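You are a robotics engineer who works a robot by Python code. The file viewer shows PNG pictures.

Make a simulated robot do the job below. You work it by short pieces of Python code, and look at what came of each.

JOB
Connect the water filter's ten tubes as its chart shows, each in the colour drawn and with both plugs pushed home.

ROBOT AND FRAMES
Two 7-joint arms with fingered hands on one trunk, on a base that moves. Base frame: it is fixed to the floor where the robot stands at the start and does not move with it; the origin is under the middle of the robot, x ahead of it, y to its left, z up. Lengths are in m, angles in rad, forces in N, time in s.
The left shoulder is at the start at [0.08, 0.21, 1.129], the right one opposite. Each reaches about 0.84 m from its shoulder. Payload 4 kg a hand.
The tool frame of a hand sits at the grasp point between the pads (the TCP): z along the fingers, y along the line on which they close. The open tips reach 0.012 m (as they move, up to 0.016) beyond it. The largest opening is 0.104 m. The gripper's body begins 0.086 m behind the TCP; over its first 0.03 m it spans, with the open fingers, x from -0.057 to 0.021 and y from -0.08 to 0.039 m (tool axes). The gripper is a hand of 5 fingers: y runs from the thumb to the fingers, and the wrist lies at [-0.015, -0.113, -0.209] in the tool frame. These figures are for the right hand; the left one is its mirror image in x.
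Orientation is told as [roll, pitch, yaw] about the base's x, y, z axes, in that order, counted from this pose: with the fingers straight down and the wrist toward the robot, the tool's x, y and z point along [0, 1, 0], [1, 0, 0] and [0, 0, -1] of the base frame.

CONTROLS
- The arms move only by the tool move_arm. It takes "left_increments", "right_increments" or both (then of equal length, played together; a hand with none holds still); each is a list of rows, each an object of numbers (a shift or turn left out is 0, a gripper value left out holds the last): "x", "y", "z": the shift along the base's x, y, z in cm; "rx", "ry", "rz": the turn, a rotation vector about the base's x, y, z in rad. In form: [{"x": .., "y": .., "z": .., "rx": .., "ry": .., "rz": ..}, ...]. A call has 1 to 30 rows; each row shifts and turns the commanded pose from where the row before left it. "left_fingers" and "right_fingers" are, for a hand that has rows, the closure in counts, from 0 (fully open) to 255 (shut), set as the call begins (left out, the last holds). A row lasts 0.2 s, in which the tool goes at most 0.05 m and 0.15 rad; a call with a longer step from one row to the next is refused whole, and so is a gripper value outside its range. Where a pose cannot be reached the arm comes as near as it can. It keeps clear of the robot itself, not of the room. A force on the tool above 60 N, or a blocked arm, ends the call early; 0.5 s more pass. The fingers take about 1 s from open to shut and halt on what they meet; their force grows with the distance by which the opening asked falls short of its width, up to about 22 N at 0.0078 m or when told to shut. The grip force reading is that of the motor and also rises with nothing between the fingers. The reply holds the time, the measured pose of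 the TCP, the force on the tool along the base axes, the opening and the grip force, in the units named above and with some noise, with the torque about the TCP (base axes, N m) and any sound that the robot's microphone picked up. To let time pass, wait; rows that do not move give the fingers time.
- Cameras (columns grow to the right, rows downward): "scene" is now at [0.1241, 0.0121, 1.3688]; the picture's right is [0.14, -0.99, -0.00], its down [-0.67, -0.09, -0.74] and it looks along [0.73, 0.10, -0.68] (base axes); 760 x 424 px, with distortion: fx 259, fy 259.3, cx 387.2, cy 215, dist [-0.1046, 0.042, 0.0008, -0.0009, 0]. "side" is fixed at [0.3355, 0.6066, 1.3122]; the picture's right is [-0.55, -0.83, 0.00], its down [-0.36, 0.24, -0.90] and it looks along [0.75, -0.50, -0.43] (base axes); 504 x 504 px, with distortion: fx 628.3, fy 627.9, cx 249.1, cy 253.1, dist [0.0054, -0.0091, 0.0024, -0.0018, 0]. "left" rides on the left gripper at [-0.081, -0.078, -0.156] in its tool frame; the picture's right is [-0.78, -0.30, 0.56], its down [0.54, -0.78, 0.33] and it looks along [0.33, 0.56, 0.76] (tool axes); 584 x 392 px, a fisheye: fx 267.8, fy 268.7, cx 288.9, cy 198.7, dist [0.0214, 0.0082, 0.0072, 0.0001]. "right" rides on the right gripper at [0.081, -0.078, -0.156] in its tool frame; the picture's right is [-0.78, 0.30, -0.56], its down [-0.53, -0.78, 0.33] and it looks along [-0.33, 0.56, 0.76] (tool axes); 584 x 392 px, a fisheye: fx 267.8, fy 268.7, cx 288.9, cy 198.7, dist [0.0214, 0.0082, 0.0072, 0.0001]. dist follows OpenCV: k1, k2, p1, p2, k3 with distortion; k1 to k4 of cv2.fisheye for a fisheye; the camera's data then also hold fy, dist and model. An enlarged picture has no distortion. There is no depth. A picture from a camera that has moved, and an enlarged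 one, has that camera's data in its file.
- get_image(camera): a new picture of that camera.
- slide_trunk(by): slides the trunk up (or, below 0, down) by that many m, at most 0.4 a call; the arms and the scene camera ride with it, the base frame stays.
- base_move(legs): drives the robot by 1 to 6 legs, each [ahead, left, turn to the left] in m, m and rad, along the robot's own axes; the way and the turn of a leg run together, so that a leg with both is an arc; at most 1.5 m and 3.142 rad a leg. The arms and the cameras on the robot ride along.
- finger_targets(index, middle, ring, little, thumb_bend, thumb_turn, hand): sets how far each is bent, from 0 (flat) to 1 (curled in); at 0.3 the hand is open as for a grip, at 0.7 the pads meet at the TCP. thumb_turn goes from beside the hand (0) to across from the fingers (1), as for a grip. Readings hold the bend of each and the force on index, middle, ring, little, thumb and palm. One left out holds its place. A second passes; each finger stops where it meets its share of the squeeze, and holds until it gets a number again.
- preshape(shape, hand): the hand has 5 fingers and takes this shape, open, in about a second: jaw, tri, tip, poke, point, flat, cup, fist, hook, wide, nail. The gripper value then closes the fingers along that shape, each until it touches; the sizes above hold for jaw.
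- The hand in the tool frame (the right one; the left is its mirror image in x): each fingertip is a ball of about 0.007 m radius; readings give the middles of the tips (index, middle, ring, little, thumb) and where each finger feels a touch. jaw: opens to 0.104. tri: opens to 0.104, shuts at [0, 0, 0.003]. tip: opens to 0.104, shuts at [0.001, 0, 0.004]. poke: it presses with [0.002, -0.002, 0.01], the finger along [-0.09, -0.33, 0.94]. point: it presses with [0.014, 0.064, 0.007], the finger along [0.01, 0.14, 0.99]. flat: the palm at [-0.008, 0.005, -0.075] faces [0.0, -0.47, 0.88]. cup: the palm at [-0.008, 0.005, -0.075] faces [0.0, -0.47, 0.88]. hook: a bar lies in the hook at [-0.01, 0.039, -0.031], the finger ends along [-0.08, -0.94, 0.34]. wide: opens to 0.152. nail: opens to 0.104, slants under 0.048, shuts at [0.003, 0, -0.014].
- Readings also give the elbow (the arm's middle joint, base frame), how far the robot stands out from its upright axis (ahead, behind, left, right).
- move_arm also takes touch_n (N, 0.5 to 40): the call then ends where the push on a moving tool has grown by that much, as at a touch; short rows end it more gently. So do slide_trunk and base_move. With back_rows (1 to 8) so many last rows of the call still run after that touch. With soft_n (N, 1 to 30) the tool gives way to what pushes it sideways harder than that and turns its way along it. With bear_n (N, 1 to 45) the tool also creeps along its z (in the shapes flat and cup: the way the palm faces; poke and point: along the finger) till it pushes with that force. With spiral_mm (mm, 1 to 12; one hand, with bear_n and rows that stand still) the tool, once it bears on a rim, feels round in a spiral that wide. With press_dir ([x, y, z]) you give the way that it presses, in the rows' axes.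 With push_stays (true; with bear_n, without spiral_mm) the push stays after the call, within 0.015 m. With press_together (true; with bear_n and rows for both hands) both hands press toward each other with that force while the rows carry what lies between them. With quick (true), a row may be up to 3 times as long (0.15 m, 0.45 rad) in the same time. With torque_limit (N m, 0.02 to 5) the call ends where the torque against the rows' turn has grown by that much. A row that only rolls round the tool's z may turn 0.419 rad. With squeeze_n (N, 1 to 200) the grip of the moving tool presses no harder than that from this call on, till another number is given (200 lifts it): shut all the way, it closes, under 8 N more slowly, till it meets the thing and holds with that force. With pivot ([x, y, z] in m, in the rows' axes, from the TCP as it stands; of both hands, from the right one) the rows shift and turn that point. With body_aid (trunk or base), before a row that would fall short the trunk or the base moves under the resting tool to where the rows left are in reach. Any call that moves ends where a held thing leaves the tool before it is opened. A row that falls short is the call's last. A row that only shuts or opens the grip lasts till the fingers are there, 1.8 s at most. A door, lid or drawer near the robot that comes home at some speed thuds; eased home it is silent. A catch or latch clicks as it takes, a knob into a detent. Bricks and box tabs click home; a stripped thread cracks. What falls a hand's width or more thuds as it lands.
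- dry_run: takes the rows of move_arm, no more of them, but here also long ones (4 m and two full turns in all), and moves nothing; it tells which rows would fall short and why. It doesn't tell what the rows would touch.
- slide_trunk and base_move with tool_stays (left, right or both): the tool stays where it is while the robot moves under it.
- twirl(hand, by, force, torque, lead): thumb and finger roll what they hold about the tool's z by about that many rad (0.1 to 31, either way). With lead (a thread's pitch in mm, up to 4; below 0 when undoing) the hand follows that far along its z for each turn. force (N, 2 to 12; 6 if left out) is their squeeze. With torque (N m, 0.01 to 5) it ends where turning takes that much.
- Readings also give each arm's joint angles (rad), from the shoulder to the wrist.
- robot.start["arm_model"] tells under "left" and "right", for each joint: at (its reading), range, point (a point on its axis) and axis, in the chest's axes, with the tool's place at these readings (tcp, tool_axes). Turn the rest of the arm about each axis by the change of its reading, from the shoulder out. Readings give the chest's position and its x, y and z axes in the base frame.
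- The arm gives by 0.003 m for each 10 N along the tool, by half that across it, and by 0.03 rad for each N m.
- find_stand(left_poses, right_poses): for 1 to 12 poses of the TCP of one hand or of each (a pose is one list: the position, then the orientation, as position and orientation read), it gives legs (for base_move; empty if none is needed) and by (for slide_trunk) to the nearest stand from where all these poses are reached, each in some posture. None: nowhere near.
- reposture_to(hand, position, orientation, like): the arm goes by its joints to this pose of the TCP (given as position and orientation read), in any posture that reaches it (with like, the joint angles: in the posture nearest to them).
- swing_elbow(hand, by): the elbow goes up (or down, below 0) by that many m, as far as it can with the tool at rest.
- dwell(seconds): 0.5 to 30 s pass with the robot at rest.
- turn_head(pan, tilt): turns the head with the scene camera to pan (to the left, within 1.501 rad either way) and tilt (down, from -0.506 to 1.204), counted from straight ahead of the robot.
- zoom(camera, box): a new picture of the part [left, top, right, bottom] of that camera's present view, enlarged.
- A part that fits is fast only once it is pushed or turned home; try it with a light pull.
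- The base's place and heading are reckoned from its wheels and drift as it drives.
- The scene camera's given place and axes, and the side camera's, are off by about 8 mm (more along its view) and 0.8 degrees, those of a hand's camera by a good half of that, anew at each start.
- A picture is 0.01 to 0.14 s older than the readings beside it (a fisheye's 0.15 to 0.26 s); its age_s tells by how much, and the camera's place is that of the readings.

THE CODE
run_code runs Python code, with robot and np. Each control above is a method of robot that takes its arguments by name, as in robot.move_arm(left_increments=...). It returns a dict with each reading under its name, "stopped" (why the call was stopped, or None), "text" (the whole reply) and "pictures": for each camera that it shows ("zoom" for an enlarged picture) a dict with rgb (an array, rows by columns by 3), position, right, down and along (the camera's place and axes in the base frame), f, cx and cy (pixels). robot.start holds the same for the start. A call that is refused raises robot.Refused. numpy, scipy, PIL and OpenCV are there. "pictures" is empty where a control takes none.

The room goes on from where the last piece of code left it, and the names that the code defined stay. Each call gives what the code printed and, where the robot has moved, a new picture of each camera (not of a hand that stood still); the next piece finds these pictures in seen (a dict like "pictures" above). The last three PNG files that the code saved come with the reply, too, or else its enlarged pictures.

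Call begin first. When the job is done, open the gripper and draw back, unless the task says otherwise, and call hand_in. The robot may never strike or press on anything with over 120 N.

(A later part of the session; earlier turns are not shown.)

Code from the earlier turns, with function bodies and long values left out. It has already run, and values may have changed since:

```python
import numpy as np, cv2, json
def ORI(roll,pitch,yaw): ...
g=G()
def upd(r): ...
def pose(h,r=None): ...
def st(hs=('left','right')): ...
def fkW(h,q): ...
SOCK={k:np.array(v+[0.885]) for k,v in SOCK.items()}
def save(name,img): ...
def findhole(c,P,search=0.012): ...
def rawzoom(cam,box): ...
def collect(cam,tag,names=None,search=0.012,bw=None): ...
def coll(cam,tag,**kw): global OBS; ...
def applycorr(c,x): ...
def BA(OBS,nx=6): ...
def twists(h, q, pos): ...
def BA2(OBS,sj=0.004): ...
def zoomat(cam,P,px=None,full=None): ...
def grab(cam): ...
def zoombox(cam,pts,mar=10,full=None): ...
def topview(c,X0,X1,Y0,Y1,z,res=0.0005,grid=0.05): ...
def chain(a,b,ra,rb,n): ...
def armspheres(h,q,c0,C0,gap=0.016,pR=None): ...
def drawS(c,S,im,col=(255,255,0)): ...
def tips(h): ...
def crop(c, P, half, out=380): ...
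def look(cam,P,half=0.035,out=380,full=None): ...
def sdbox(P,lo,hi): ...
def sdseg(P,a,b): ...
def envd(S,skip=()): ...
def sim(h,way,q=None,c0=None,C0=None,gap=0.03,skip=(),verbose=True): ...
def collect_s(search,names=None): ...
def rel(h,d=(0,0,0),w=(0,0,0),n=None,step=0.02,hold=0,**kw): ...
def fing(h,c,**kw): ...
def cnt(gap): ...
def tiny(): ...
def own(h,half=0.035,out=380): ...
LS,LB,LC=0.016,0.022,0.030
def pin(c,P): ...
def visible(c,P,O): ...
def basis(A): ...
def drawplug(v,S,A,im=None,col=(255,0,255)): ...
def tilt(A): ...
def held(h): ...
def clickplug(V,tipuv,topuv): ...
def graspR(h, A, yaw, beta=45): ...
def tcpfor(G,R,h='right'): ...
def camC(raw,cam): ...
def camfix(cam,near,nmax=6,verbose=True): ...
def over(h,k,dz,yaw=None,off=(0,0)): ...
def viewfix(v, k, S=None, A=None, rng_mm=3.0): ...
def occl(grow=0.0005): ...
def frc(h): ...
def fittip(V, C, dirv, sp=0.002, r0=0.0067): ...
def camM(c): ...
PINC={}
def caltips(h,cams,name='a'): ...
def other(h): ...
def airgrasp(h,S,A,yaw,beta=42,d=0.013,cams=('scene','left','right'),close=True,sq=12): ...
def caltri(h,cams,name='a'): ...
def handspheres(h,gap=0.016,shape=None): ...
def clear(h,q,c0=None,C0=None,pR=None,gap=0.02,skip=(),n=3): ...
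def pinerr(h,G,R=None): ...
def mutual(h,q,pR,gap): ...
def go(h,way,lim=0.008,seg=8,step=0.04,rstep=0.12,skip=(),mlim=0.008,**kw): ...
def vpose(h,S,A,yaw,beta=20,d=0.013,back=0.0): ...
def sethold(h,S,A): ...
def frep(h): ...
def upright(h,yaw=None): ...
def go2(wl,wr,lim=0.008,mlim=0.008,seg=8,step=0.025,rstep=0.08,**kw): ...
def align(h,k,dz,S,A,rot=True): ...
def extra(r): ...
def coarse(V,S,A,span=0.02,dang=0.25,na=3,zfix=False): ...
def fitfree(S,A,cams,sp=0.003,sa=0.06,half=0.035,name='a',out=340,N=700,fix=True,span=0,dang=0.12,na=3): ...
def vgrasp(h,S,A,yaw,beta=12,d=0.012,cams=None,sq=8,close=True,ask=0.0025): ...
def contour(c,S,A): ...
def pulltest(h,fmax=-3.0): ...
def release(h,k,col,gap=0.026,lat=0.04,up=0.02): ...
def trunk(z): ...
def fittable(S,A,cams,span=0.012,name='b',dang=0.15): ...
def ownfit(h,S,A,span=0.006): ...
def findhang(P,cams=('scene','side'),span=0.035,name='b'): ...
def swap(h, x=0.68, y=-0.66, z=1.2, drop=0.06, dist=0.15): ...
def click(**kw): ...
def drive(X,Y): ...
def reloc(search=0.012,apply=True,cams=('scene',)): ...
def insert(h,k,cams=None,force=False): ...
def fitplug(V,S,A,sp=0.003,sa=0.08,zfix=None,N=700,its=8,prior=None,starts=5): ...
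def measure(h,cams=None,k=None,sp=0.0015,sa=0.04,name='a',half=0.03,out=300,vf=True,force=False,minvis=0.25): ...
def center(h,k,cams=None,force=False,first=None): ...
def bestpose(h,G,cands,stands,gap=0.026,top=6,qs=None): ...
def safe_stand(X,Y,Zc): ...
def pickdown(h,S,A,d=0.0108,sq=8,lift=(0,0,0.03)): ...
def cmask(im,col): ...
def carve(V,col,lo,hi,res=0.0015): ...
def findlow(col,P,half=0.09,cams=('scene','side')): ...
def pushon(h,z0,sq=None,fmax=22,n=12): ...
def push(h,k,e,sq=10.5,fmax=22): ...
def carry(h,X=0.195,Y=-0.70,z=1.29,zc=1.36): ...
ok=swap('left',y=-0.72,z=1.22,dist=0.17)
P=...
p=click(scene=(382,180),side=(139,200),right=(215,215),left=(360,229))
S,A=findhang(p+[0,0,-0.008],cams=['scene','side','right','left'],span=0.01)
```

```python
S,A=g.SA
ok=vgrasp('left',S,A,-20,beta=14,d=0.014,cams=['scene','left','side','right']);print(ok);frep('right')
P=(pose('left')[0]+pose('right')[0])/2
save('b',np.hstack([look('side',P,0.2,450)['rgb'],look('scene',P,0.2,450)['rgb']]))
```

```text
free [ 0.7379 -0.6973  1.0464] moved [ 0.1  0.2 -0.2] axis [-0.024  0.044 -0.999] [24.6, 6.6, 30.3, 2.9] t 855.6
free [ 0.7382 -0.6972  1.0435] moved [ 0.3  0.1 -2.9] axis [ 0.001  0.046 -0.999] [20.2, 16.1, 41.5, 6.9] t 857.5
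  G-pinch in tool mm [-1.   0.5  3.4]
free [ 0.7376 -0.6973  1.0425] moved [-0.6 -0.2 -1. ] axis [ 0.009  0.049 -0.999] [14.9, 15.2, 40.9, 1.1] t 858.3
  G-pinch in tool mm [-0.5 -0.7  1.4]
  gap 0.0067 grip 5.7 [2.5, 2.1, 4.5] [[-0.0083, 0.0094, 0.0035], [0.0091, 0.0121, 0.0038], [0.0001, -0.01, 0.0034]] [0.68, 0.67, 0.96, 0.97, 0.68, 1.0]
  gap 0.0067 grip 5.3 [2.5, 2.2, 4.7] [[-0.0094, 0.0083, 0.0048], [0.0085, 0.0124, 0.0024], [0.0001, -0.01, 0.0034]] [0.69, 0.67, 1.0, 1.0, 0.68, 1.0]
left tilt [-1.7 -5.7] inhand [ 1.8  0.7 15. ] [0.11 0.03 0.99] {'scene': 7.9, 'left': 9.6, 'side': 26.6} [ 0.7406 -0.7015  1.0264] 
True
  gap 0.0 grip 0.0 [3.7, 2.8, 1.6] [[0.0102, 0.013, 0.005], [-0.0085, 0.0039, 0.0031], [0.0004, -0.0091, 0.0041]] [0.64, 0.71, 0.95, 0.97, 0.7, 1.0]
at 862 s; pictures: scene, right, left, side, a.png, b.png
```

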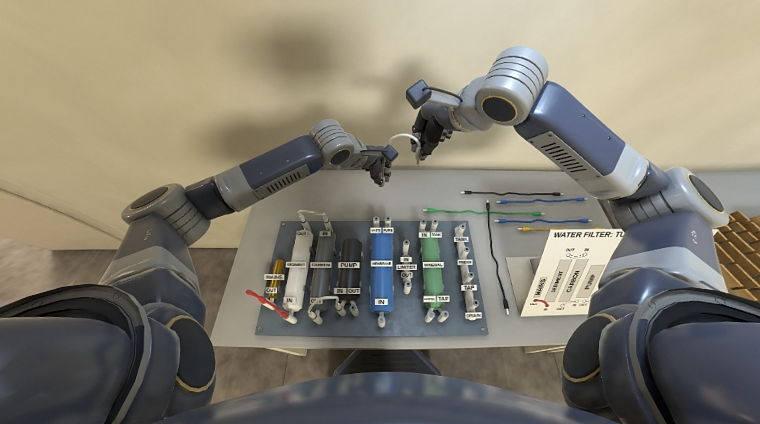

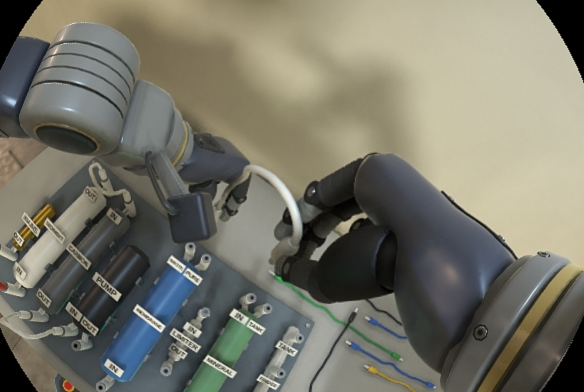

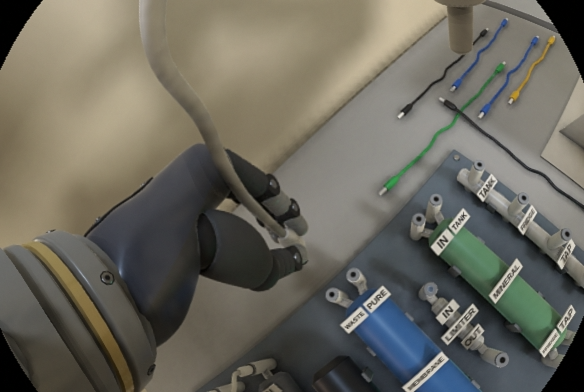

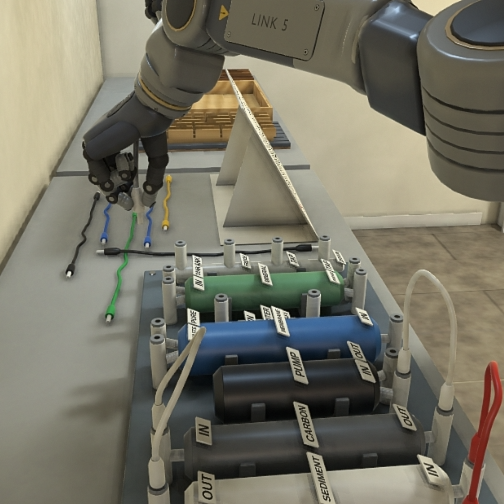

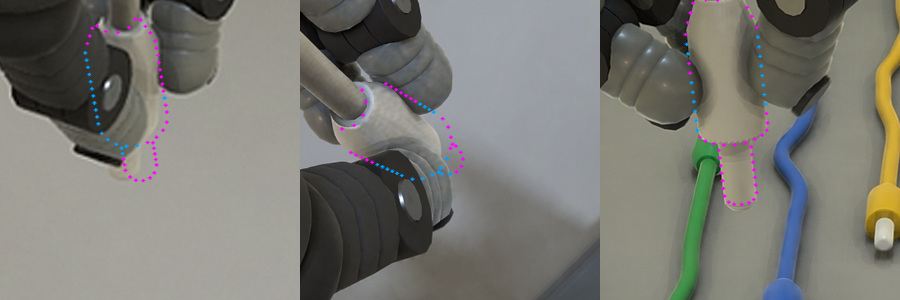

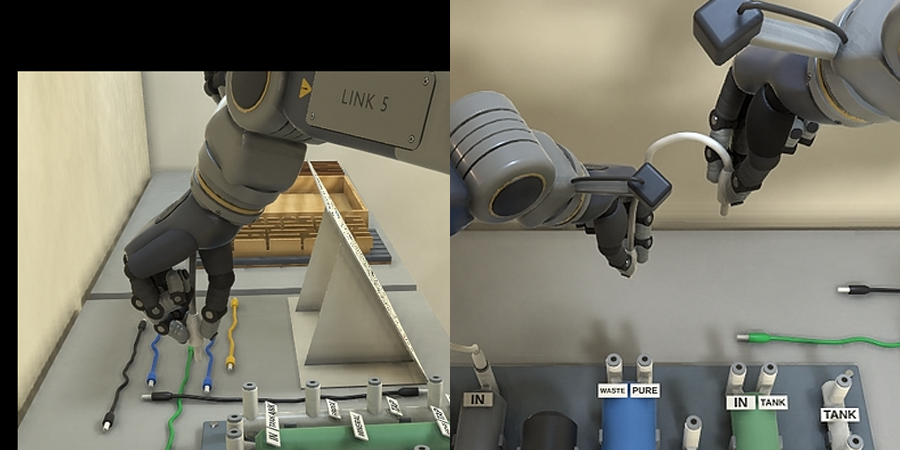

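```python
ok=go2(([0.72,-0.62,1.10],upright('left',-25)),([0.70,-0.78,1.15],upright('right',20)),step=0.02)
frep('left');frep('right')
measure('left',sp=0.003,sa=0.1,name='a');measure('right',sp=0.003,sa=0.1,name='b')
```

```text
gap 0.0066 grip 5.6 [2.6, 2.3, 4.5] [[-0.0094, 0.0083, 0.0048], [0.0085, 0.0124, 0.0024], [0.0001, -0.01, 0.0034]] [0.69, 0.67, 1.0, 1.0, 0.68, 1.0]
  gap 0.0 grip 0.9 [3.6, 2.8, 1.5] [[0.0102, 0.013, 0.005], [-0.0085, 0.0039, 0.0031], [0.0004, -0.0091, 0.0041]] [0.64, 0.71, 0.95, 0.97, 0.7, 1.0]
left tilt [0.2 6.6] inhand [ 4.1 -0.  15.2] [ 0.21 -0.01  0.98] {'scene': 20.6, 'left': 6.4, 'right': 15.9, 'side': 31.4} [ 0.7211 -0.6164  1.0707] 
right tilt [3.5 1.3] inhand [ 1.2  1.3 19.9] [-0.19 -0.05  0.98] {'scene': 32.3, 'right': 4.9, 'left': 33.6} [ 0.7029 -0.7742  1.1162]
at 863 s; pictures: scene, right, left, side, a.png, b.png
```

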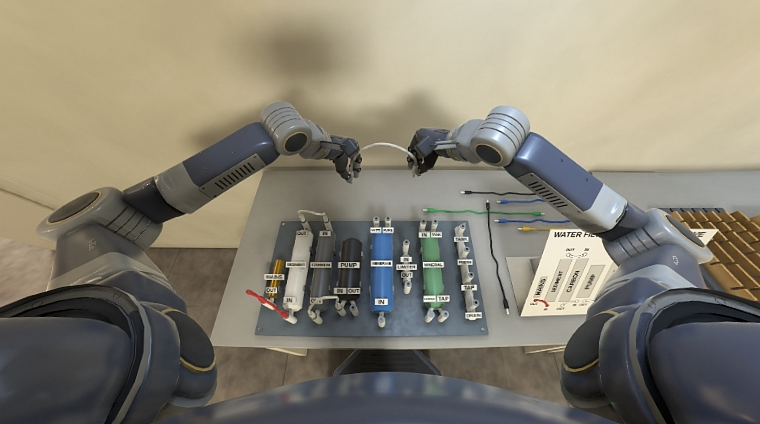

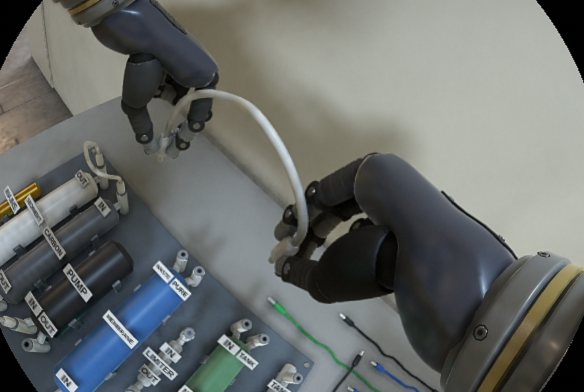

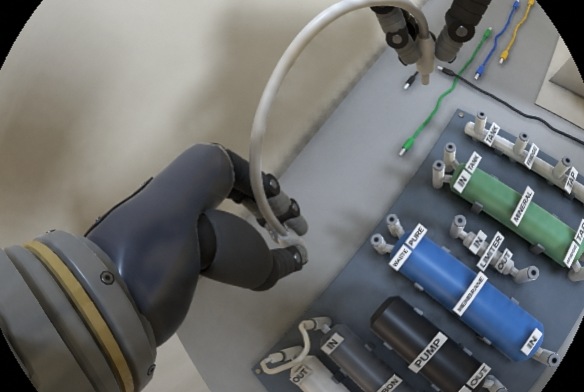

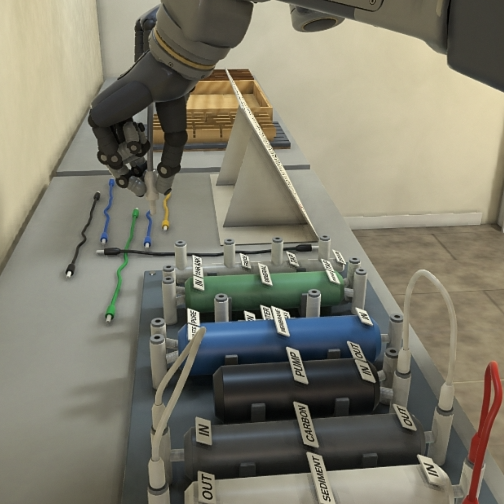

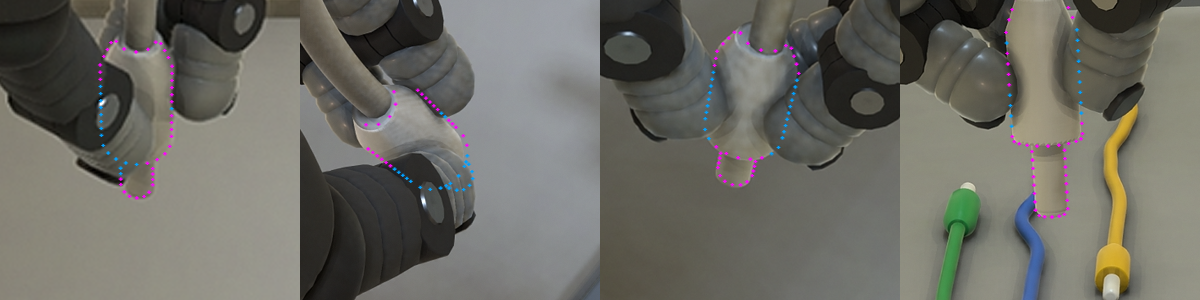

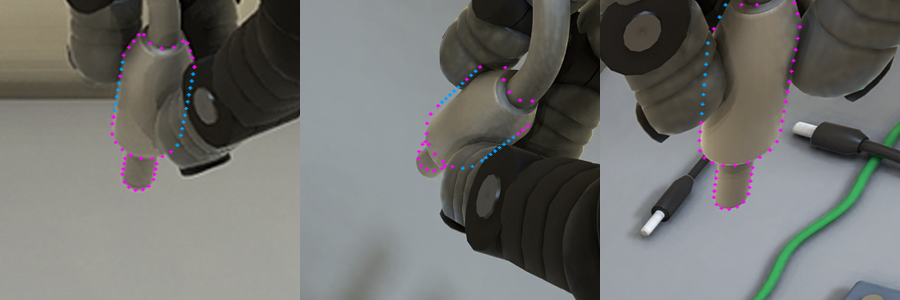

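```python
drive(0.03,-0.65);reloc(0.016)
ok=go2(([0.52,-0.555,1.09],upright('left',-30)),over('right','memI',0.12,28),step=0.02)
if ok: ok=go2(([0.52,-0.56,1.06],upright('left',-30)),over('right','memI',0.03,28),step=0.02)
print(ok);frep('left');frep('right');st()
measure('right',k='memI',sp=0.002,sa=0.06)
```

```text
robot [ 0.032 -0.65   0.   ] 0.25
reloc n 14 shift mm [-0.9  0.5] deg -0.02 res 0.19
True
  gap 0.0057 grip 5.7 [2.1, 2.9, 4.7] [[-0.0094, 0.0083, 0.0048], [0.0088, 0.0106, 0.0037], [0.0002, -0.0098, 0.0031]] [0.69, 0.67, 1.0, 1.0, 0.68, 1.0]
  gap 0.0 grip 0.3 [3.5, 2.4, 1.4] [[0.0102, 0.013, 0.005], [-0.0085, 0.0039, 0.0031], [0.0004, -0.0091, 0.0041]] [0.64, 0.71, 0.95, 0.97, 0.7, 1.0]
L [ 0.5191 -0.5605  1.0602] [-12.4  -0.5 -30. ] F [ 0.2 -1.3  0.3] gap 0.0057 grip 5.7 q [ 0.92  1.13 -1.58  1.77  1.1  -0.96  0.4 ] elb [ 0.26 -0.22  1.23]
R [ 0.4225 -0.6971  0.9483] [10.7 -2.9 27.6] F [ 0.3 -0.3  0.2] gap 0.0 grip 0.3 q [ 1.11  0.78 -2.05  1.91  0.38 -0.84  0.73] elb [ 0.19 -1.06  1.15]
right tilt [-0.6 -0.8] inhand [ 2.9  0.6 17.9] [-0.19 -0.07  0.98] {'scene': 18.2, 'right': 13.6, 'left': 4.1, 'side': 23.6} ('tip-hole mm', array([ 0.8,  1.2, 31. ]))
at 870 s; pictures: scene, right, left, side, a.png
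```

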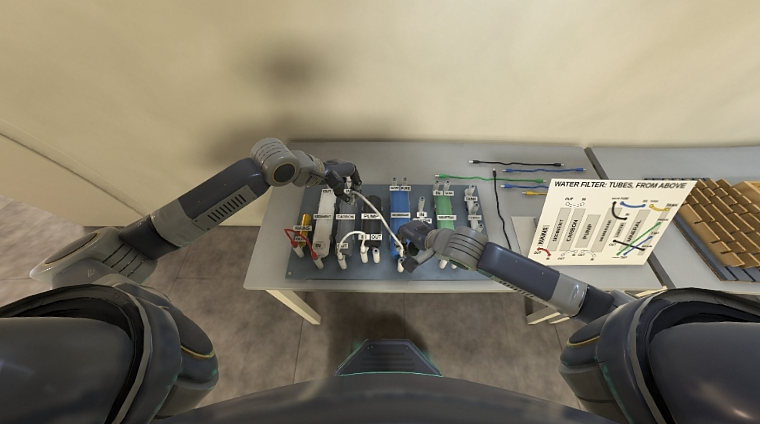

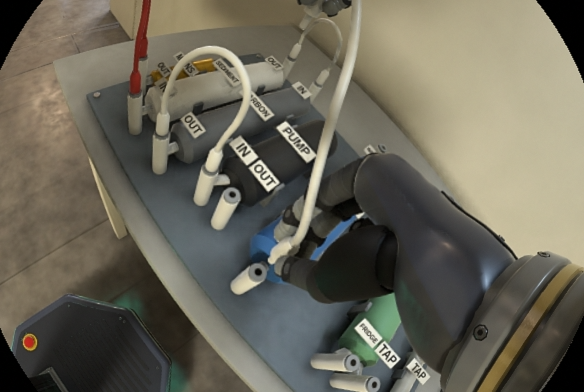

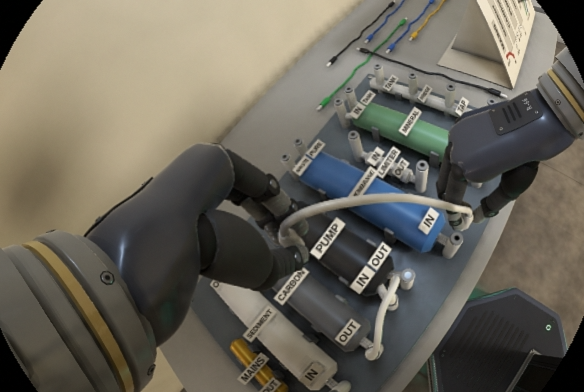

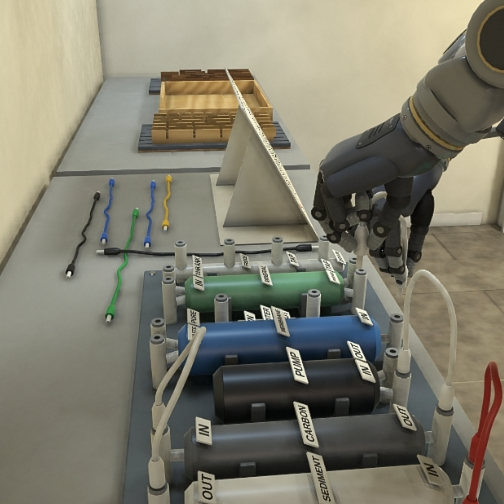

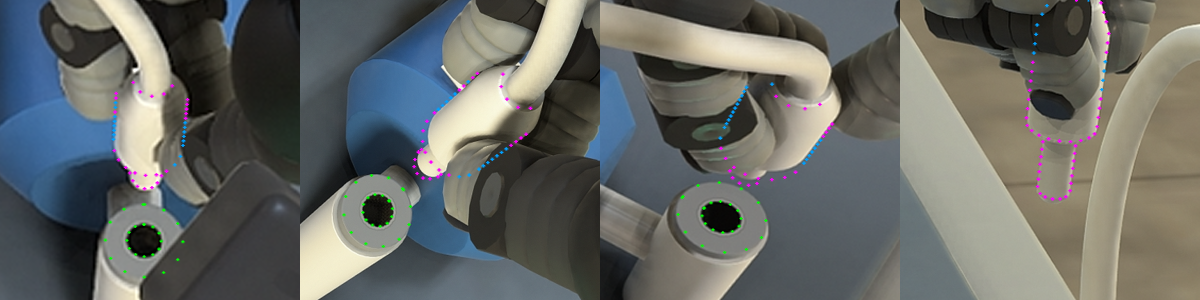

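```python
go('left',([0.515,-0.57,1.02],None),step=0.02)
def start(h,k,cams=None,e=None):
    if e is None:
        if not go(h,over(h,k,0.009),step=0.01,lim=0.002): return False
        e=center(h,k,cams)
    if e is None: return False
    rel(h,[-e[0],-e[1],0],n=1);z0=pose(h)[0][2]-e[2];g.z0=z0
    r=rel(h,[0,0,-e[2]-0.003],n=4,hold=3,touch_n=3.0)
    if r['stopped'] or frc(h)[2]>2.8: print('rim?',frc(h),pose(h)[0][2]-z0);return False
    for i in range(5):
        r=rel(h,[0,0,-0.0025],n=1,hold=2);F=frc(h);dep=(z0-pose(h)[0][2])*1000;print('  ',round(dep,1),F.round(1))
        if dep>8 or F[2]>3.5 or np.linalg.norm(F[:2])>4: break
    frep(h);return True
cams=['scene','right','side']
ok=start('right','memI',cams)
P=SOCK['memI']+[0,0,0.012]
save('b',np.hstack([look(c,P,0.03,350)['rgb'] for c in ('scene','right','left','side')]))
```

```text
right tilt [1.1 0.5] inhand [ 1.7  0.6 17.3] [-0.19 -0.04  0.98] {'scene': 13.6, 'right': 13.8, 'side': 34.9} ('tip-hole mm', array([ 0.2, -0.3,  7.2]))  sc[-0.1  0.1] ri[0.  0.2] si[0.  0.1]
right tilt [-0. -0.] inhand [ 2.7  2.  18.1] [-0.19 -0.04  0.98] {'scene': 14.3, 'right': 18.0, 'side': 29.2} ('tip-hole mm', array([-1. , -1. ,  2.1]))  sc[-0.   0.1] ri[-0.2  0. ] si[0.  0.1]
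right tilt [-1.  -0.4] inhand [ 1.7  2.4 19.6] [-0.19 -0.06  0.98] {'scene': 14.2, 'right': 23.4, 'side': 34.9} ('tip-hole mm', array([-0.2, -0.7,  3.3]))  sc[0.1 0.1] ri[0.1 0.2] si[0.1 0.1]
   3.8 [0.4 0.1 2. ]
   6.0 [ 0.3 -0.1  3.9]
  gap 0.0 grip 0.4 [3.6, 2.9, 1.9] [[0.0102, 0.013, 0.005], [-0.0091, 0.0034, 0.0022], [0.0004, -0.0091, 0.0041]] [0.64, 0.71, 0.95, 0.97, 0.7, 1.0]
at 877 s; pictures: scene, right, left, side, a.png, b.png
```

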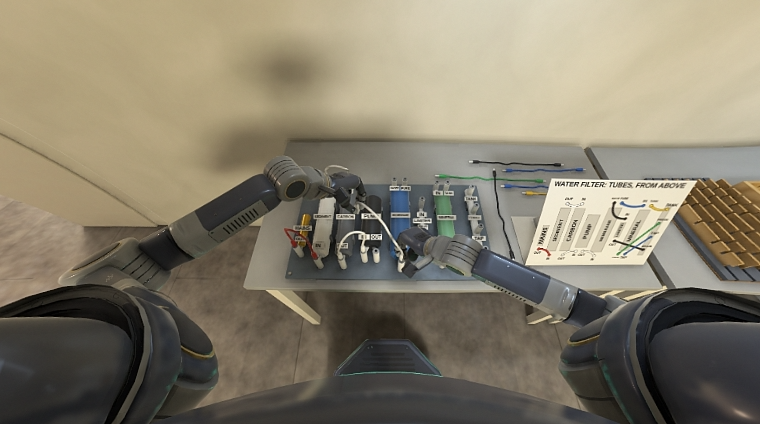

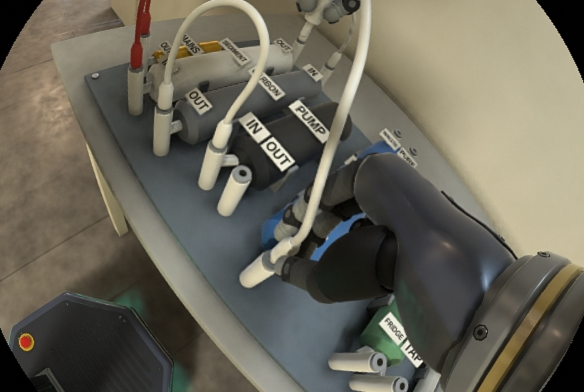

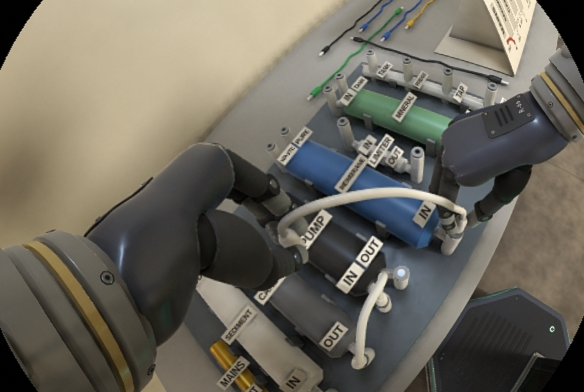

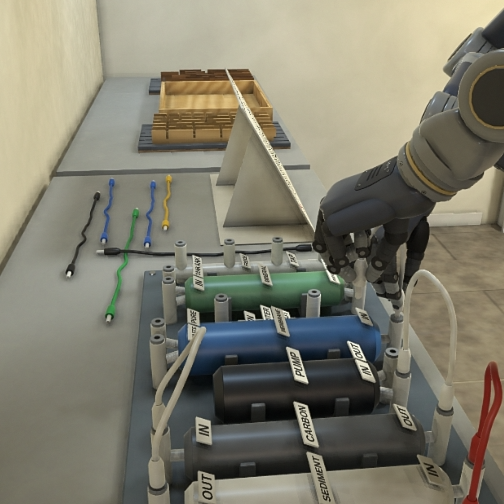

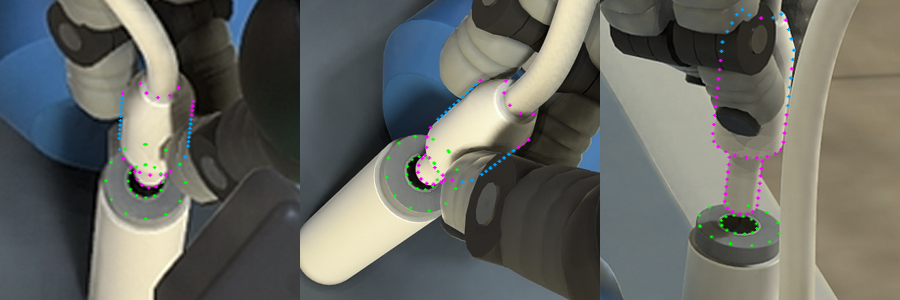

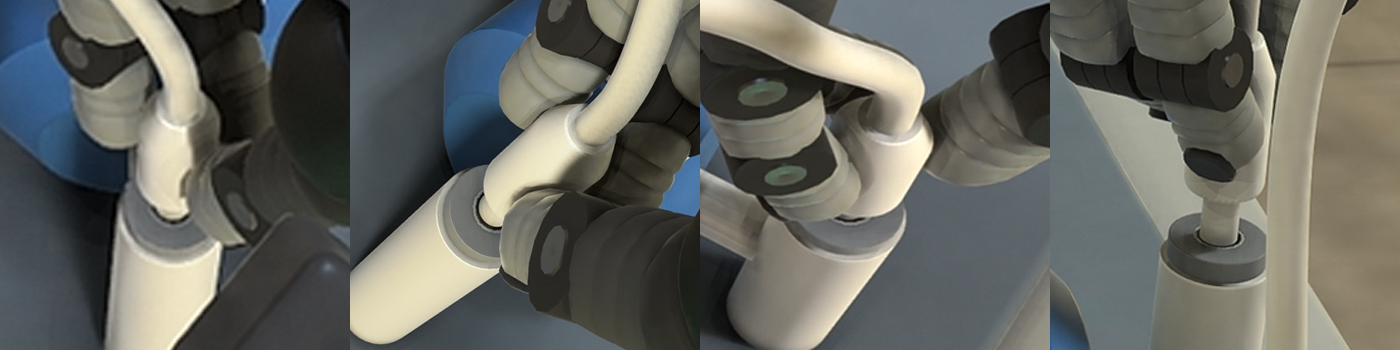

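```python
def regrip(h,k,cams,dz=0.009,sq=10.5,d=0.016):
    fing(h,cnt(0.022));rel(h,[0,0,0.001],n=1,hold=2)
    S,A=fitfree(SOCK[k]+[0,0,dz],np.array([0,0,-1.]),cams,0.0008,0.02,name='a',span=0.004,dang=0.04);print('  shoulder-top mm',((S-SOCK[k])*1000).round(1))
    if np.linalg.norm((S-SOCK[k])[:2])>0.003: print('off');return False
    for it in range(2):
        e=pinerr(h,S-A*d)
        if np.linalg.norm(e)>0.012: print('far');return False
        if np.linalg.norm(e)>0.001: rel(h,e,n=2,hold=2)
    fing(h,255,squeeze_n=sq);frep(h);print('  ',frc(h).round(1))
    z0=pose(h)[0][2]+LS-(S-SOCK[k])[2]
    return pushon(h,z0)
ok=regrip('right','memI',cams)
save('b',np.hstack([look(c,P,0.03,350)['rgb'] for c in ('scene','right','left','side')]))
```

```text
free [ 0.421  -0.6916  0.8958] moved [1.1 0.7 2.5] axis [-0.018 -0.045 -0.999] [33.0, 37.4, 22.4] t 879.1
  shoulder-top mm [ 1.1  0.7 11.5]
  G-pinch in tool mm [ 4.1  4.5 -1.6]
  G-pinch in tool mm [ 4.1  4.5 -1.6]
  gap 0.004 grip 7.4 [2.9, 6.7, 7.2] [[0.0085, 0.0037, 0.0029], [-0.0082, 0.0095, 0.0048], [0.0025, -0.0116, 0.0034]] [0.71, 0.68, 1.0, 1.0, 0.67, 1.0]
   [-0.3 -0.5  0.2]
  push 4.8:3.2 5.0:7.6 5.6:11.1 8.7:12.6 16.4:4.0 NO SNAP [0.8 1.8 4. ]
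  gap 0.0006 grip 10.7 [0.1, 4.3, 0.3] [[0.0078, 0.0039, 0.0029], [-0.0082, 0.004, 0.0016], [0.002, -0.004, 0.0005]] [0.71, 0.71, 1.0, 1.0, 0.72, 1.0]
at 887 s; pictures: scene, right, side, a.png, b.png
```

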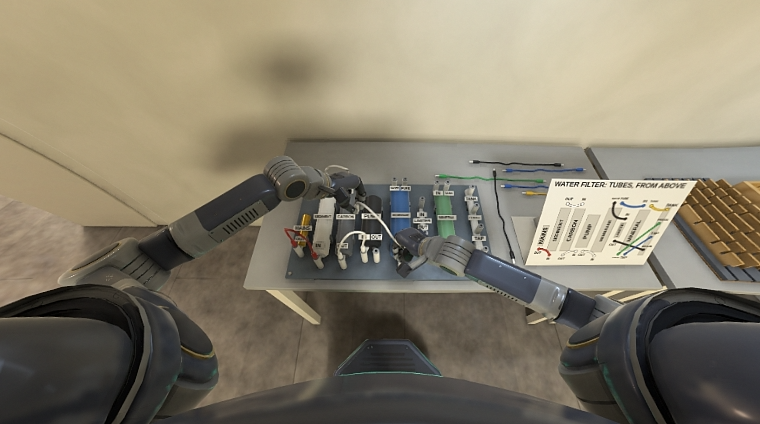

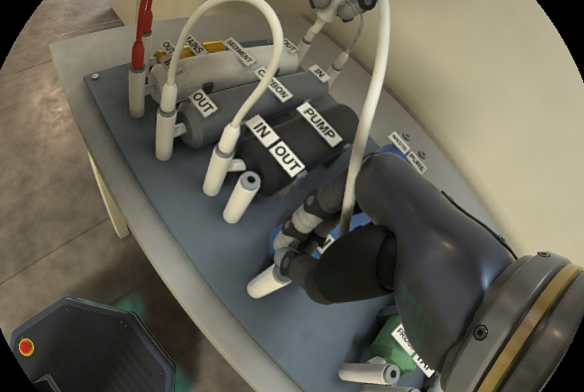

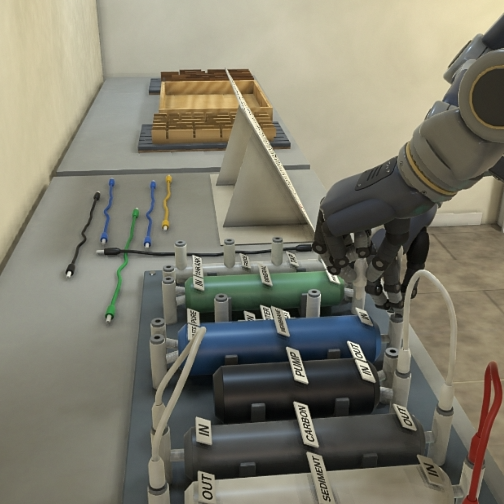

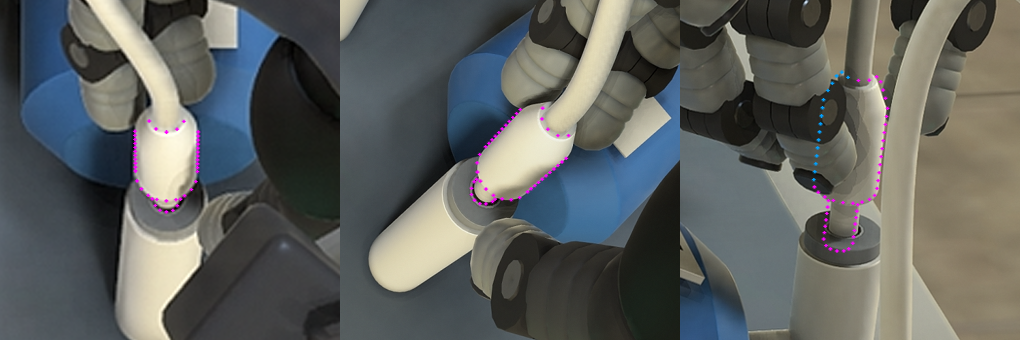

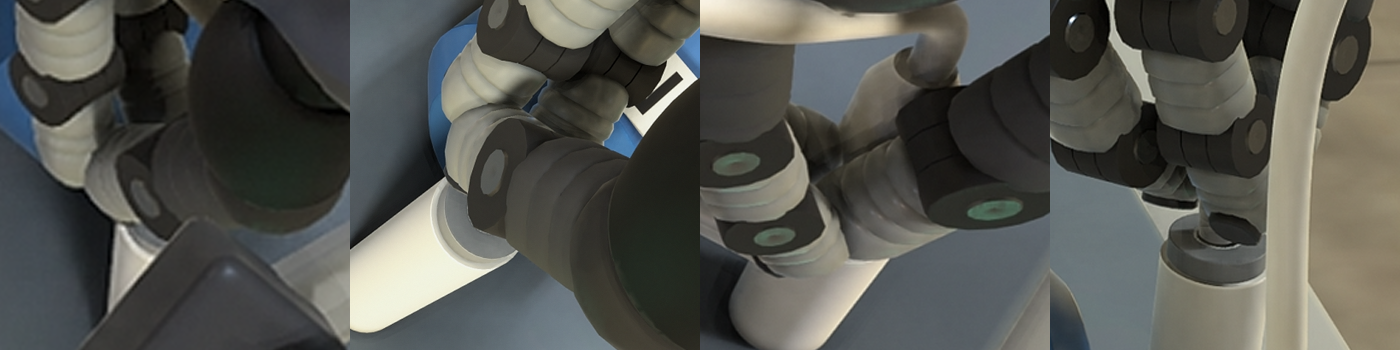

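```python
save('b',np.hstack([look(c,P+[0,0,0.01],0.05,450)['rgb'] for c in ('scene','right','left','side')]))
print(frc('right'),g.r['right_finger forces'],pose('right')[0]-SOCK['memI'])
```

```text
[0.7746 1.759  3.99  ] [0.1, 4.3, 0.1, 0.0, 0.3, 0.1] [0.0059 0.0062 0.0185]
at 887 s; pictures: b.png
```

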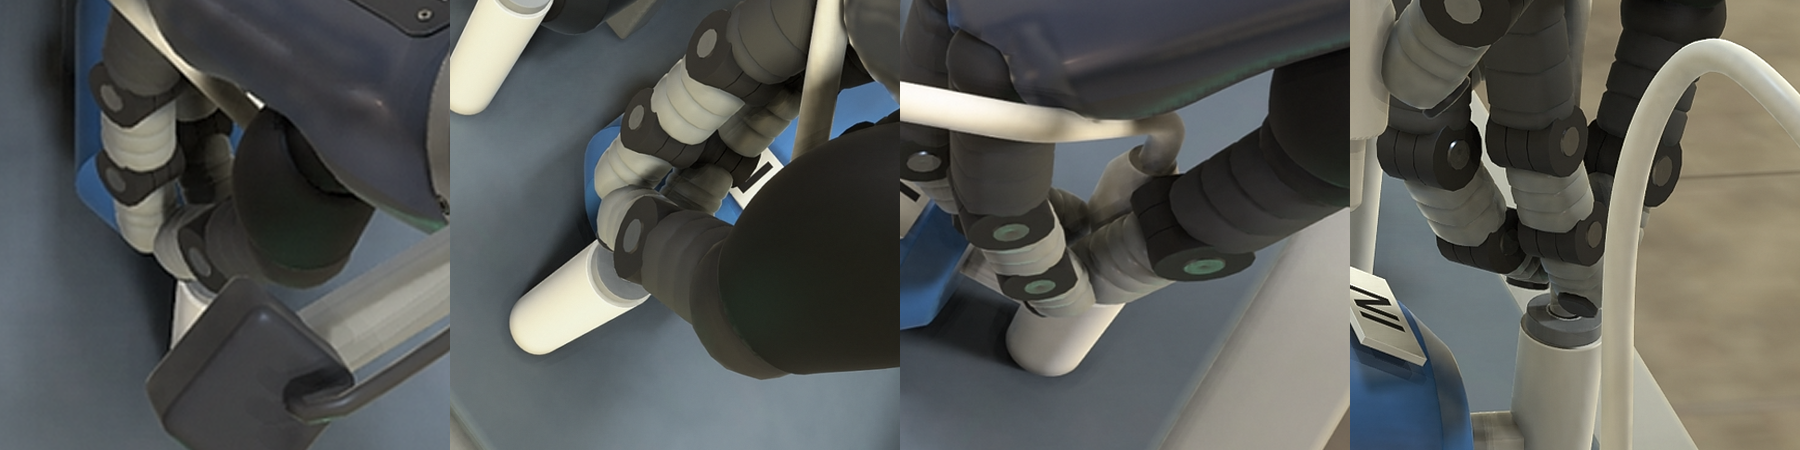

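```python
def pinerr(h,G,R=None):
    c=g.fulls[h];p,R=pose(h)
    pc=c['position']+camM(c)@PINC[h][0]
    now=robot.get_image(camera=h)['pictures'][h]
    e=G-pc;print('  G-pinch in tool mm',(R.T@e*1000).round(1));return e
r=rel('right',[0,0,0.008],n=4,hold=2,touch_n=8);print(frc('right'),g.r['right_finger forces'])
save('b',np.hstack([look(c,P+[0,0,0.01],0.05,450)['rgb'] for c in ('scene','right','left','side')]))
```

```text
[-0.1457  0.1186 -0.22  ] [0.1, 0.0, 0.0, 0.0, 0.1, 0.0]
at 890 s; pictures: scene, right, side, b.png
```

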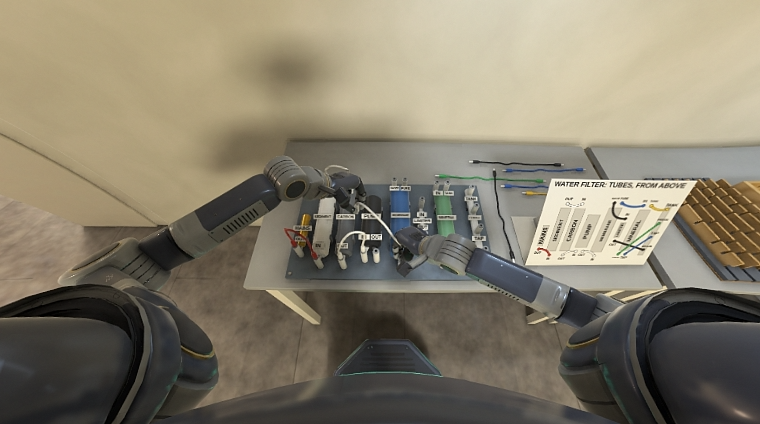

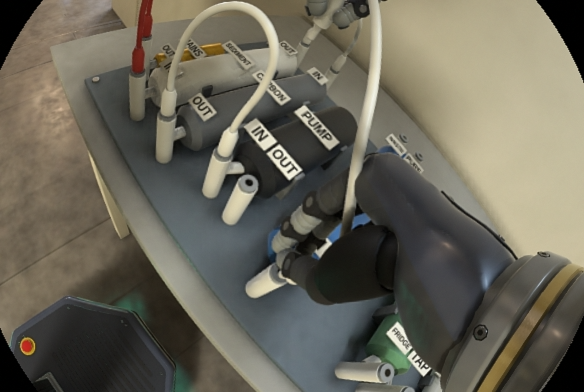

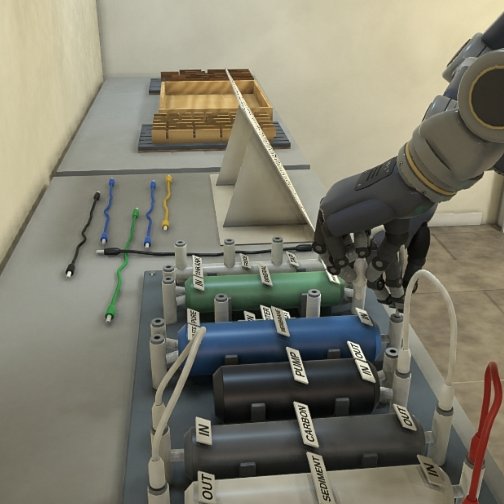

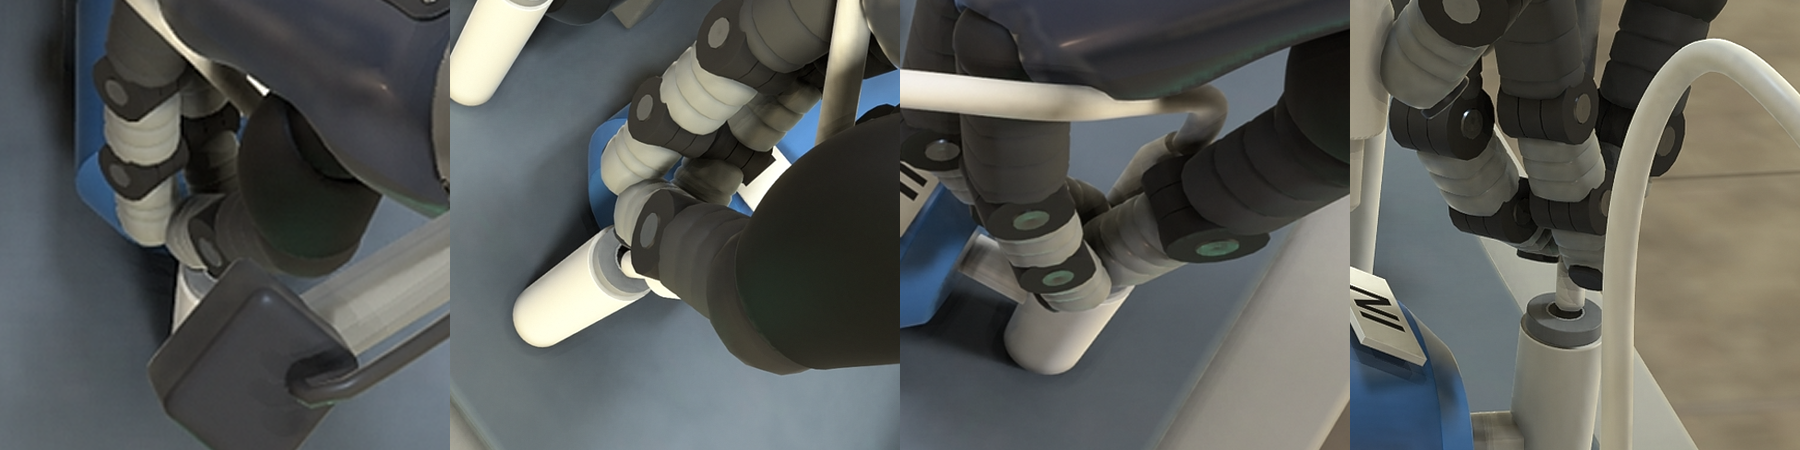

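```python
r=rel('right',[0,0,0.03],n=4,touch_n=5);print(r['stopped'])
ok=go2(([0.52,-0.57,1.13],None or pose('left')[1]),([0.45,-0.70,1.06],ORI(12,0,20)),step=0.02)
if ok: ok=go2(([0.53,-0.57,1.22],ORI(-12,0,-15)),([0.52,-0.72,1.13],ORI(25,0,10)),step=0.02)
frep('left')
Pm=(pose('left')[0]+pose('right')[0])/2
save('b',np.hstack([look(c,Pm,0.15,450)['rgb'] for c in ('scene','side','left')]))
```

```text
None
  gap 0.0067 grip 5.8 [3.3, 2.7, 4.3] [[-0.0084, 0.0078, 0.0043], [0.0085, 0.0112, 0.0025], [-0.0002, -0.0104, 0.0032]] [0.69, 0.68, 1.0, 1.0, 0.68, 1.0]
at 896 s; pictures: scene, right, left, side, b.png
```

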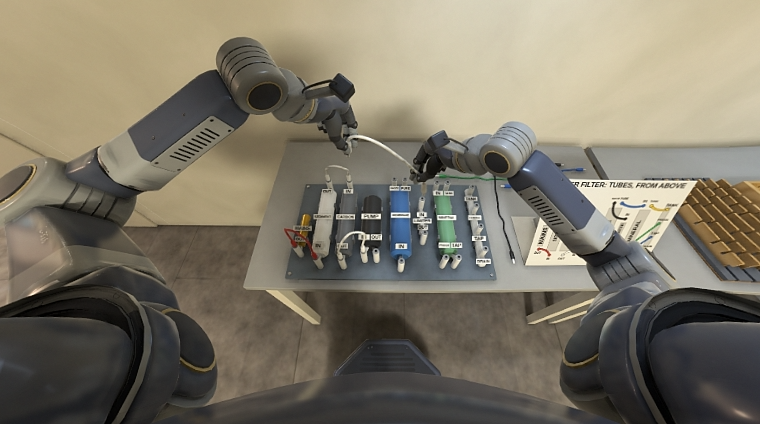

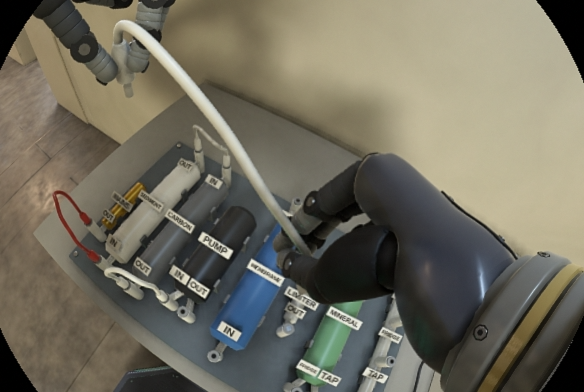

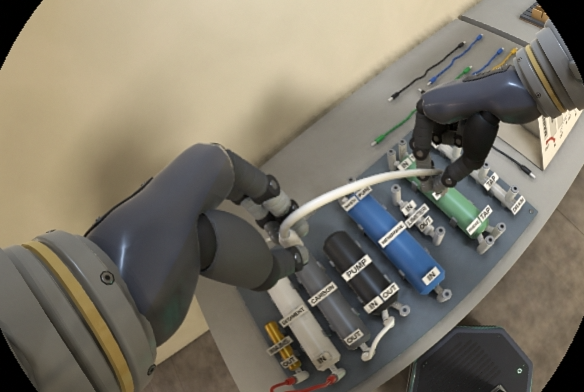

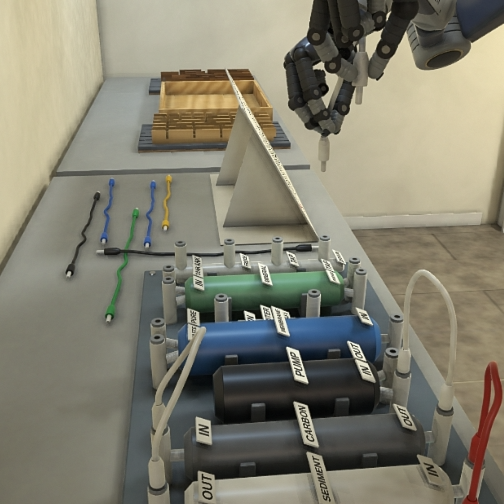

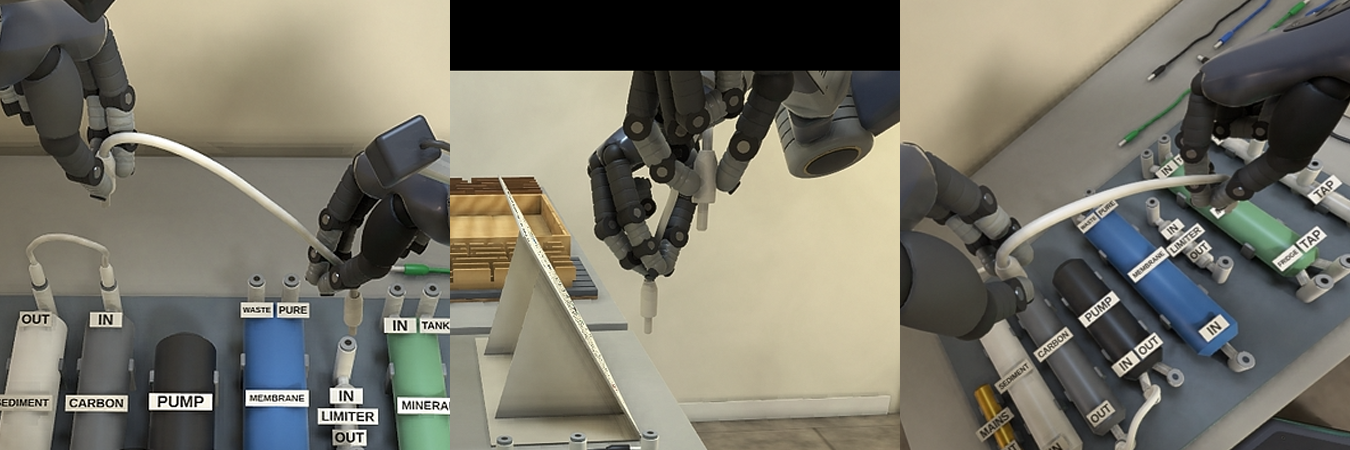

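```python
def pinerr(h,G,R=None):
    c=g.fulls[h];pc=c['position']+camM(c)@PINC[h][0];e=G-pc;R=pose(h)[1];print('  G-pinch in tool mm',(R.T@e*1000).round(1));return e
def regrip(h,k,cams,dz=0.009,sq=10.5,d=0.015):
    fing(h,cnt(0.022));rel(h,[0,0,0.001],n=1,hold=2);S,A=SOCK[k]+[0,0,dz],np.array([0,0,-1.])
    for it in range(3):
        S,A=fitfree(S,A,cams,0.0008,0.02,name='a',span=0.004,dang=0.04);print('  shoulder-top mm',((S-SOCK[k])*1000).round(1))
        if np.linalg.norm((S-SOCK[k])[:2])>0.003: print('off');return False
        e=pinerr(h,S-A*d)
        if np.linalg.norm(e)>0.012: print('far');return False
        if np.linalg.norm(e)>0.001: rel(h,e,n=2,hold=2)
        if np.linalg.norm(e)<0.002: break
    fing(h,255,squeeze_n=sq);frep(h);print('  ',frc(h).round(1))
    z0=pose(h)[0][2]+LS-(S-SOCK[k])[2]
    return pushon(h,z0)
go('right',([0.52,-0.70,1.10],ORI(30,0,10)),step=0.02)
fing('right',cnt(0.04));r=rel('right',[0,-0.08,0.02],n=4,touch_n=4);upd(robot.dwell(seconds=3));frep('left')
save('c',np.hstack([look(c,Pm,0.18,450)['rgb'] for c in ('scene','side')]))
```

```text
STOP stopped in row 2 (right hand): the held thing left the tool; the commanded pose is now the measured one
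  gap 0.0069 grip 5.8 [3.3, 2.9, 4.2] [[-0.0079, 0.0079, 0.0041], [0.0086, 0.0106, 0.0029], [-0.0002, -0.01, 0.0026]] [0.69, 0.68, 1.0, 1.0, 0.68, 1.0]
at 906 s; pictures: scene, right, side, c.png
```

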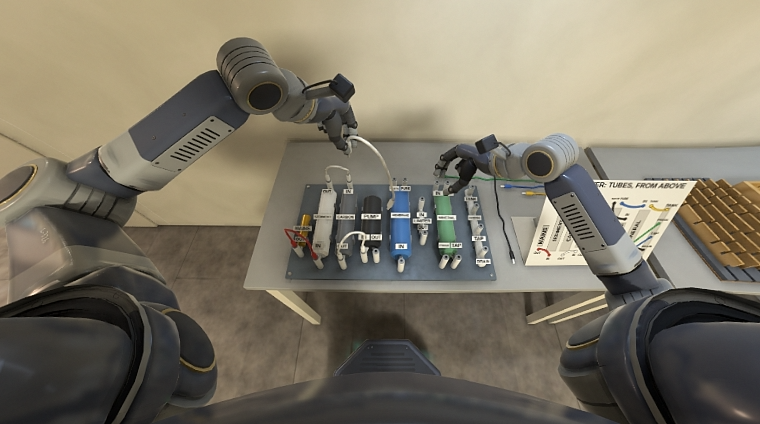

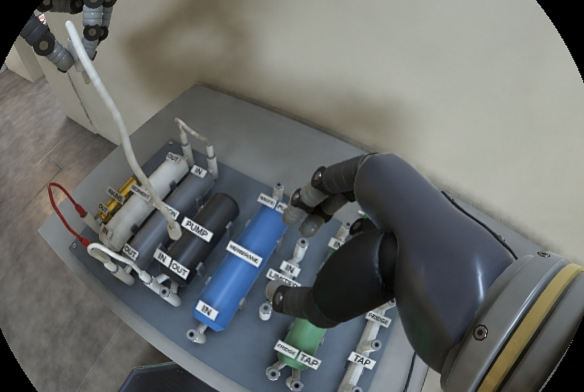

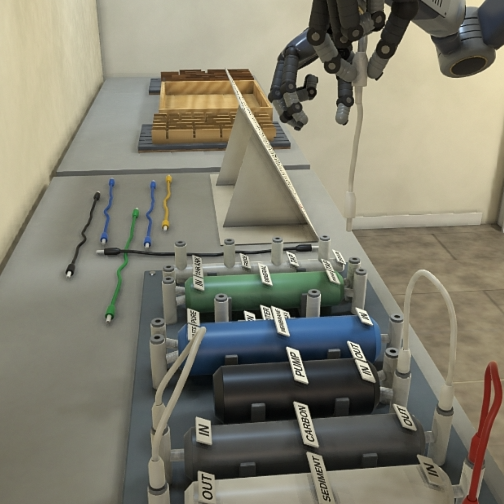

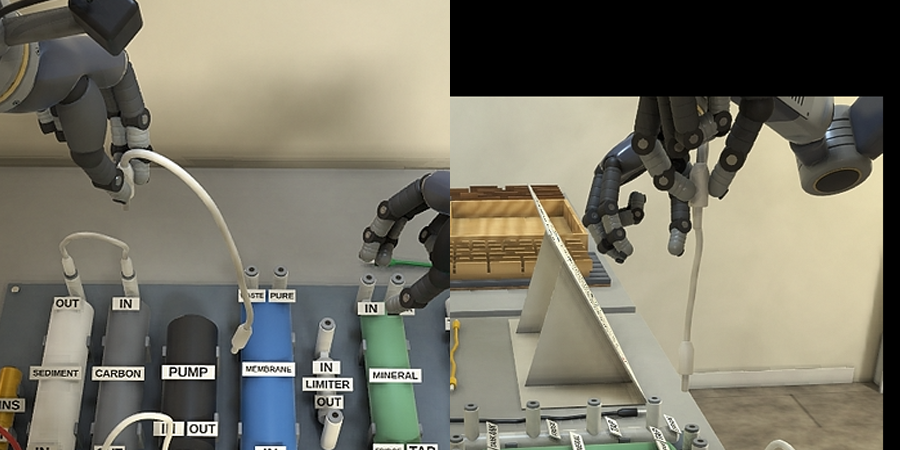

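```python
p=click(scene=(390,202),side=(350,208),right=(175,230))
S,A=findhang(p+[0,0,-0.008],cams=['scene','side','right'],span=0.01);g.SA=(S,A)
```

```text
click [ 0.5059 -0.658   1.0535] [0.002, 0.0016, 0.001]
free [ 0.5049 -0.6562  1.0419] moved [-1.   1.8 -3.6] axis [ 0.037  0.26  -0.965] [49.6, 35.8, 33.4] t 906.1
at 906 s; pictures: b.png
```

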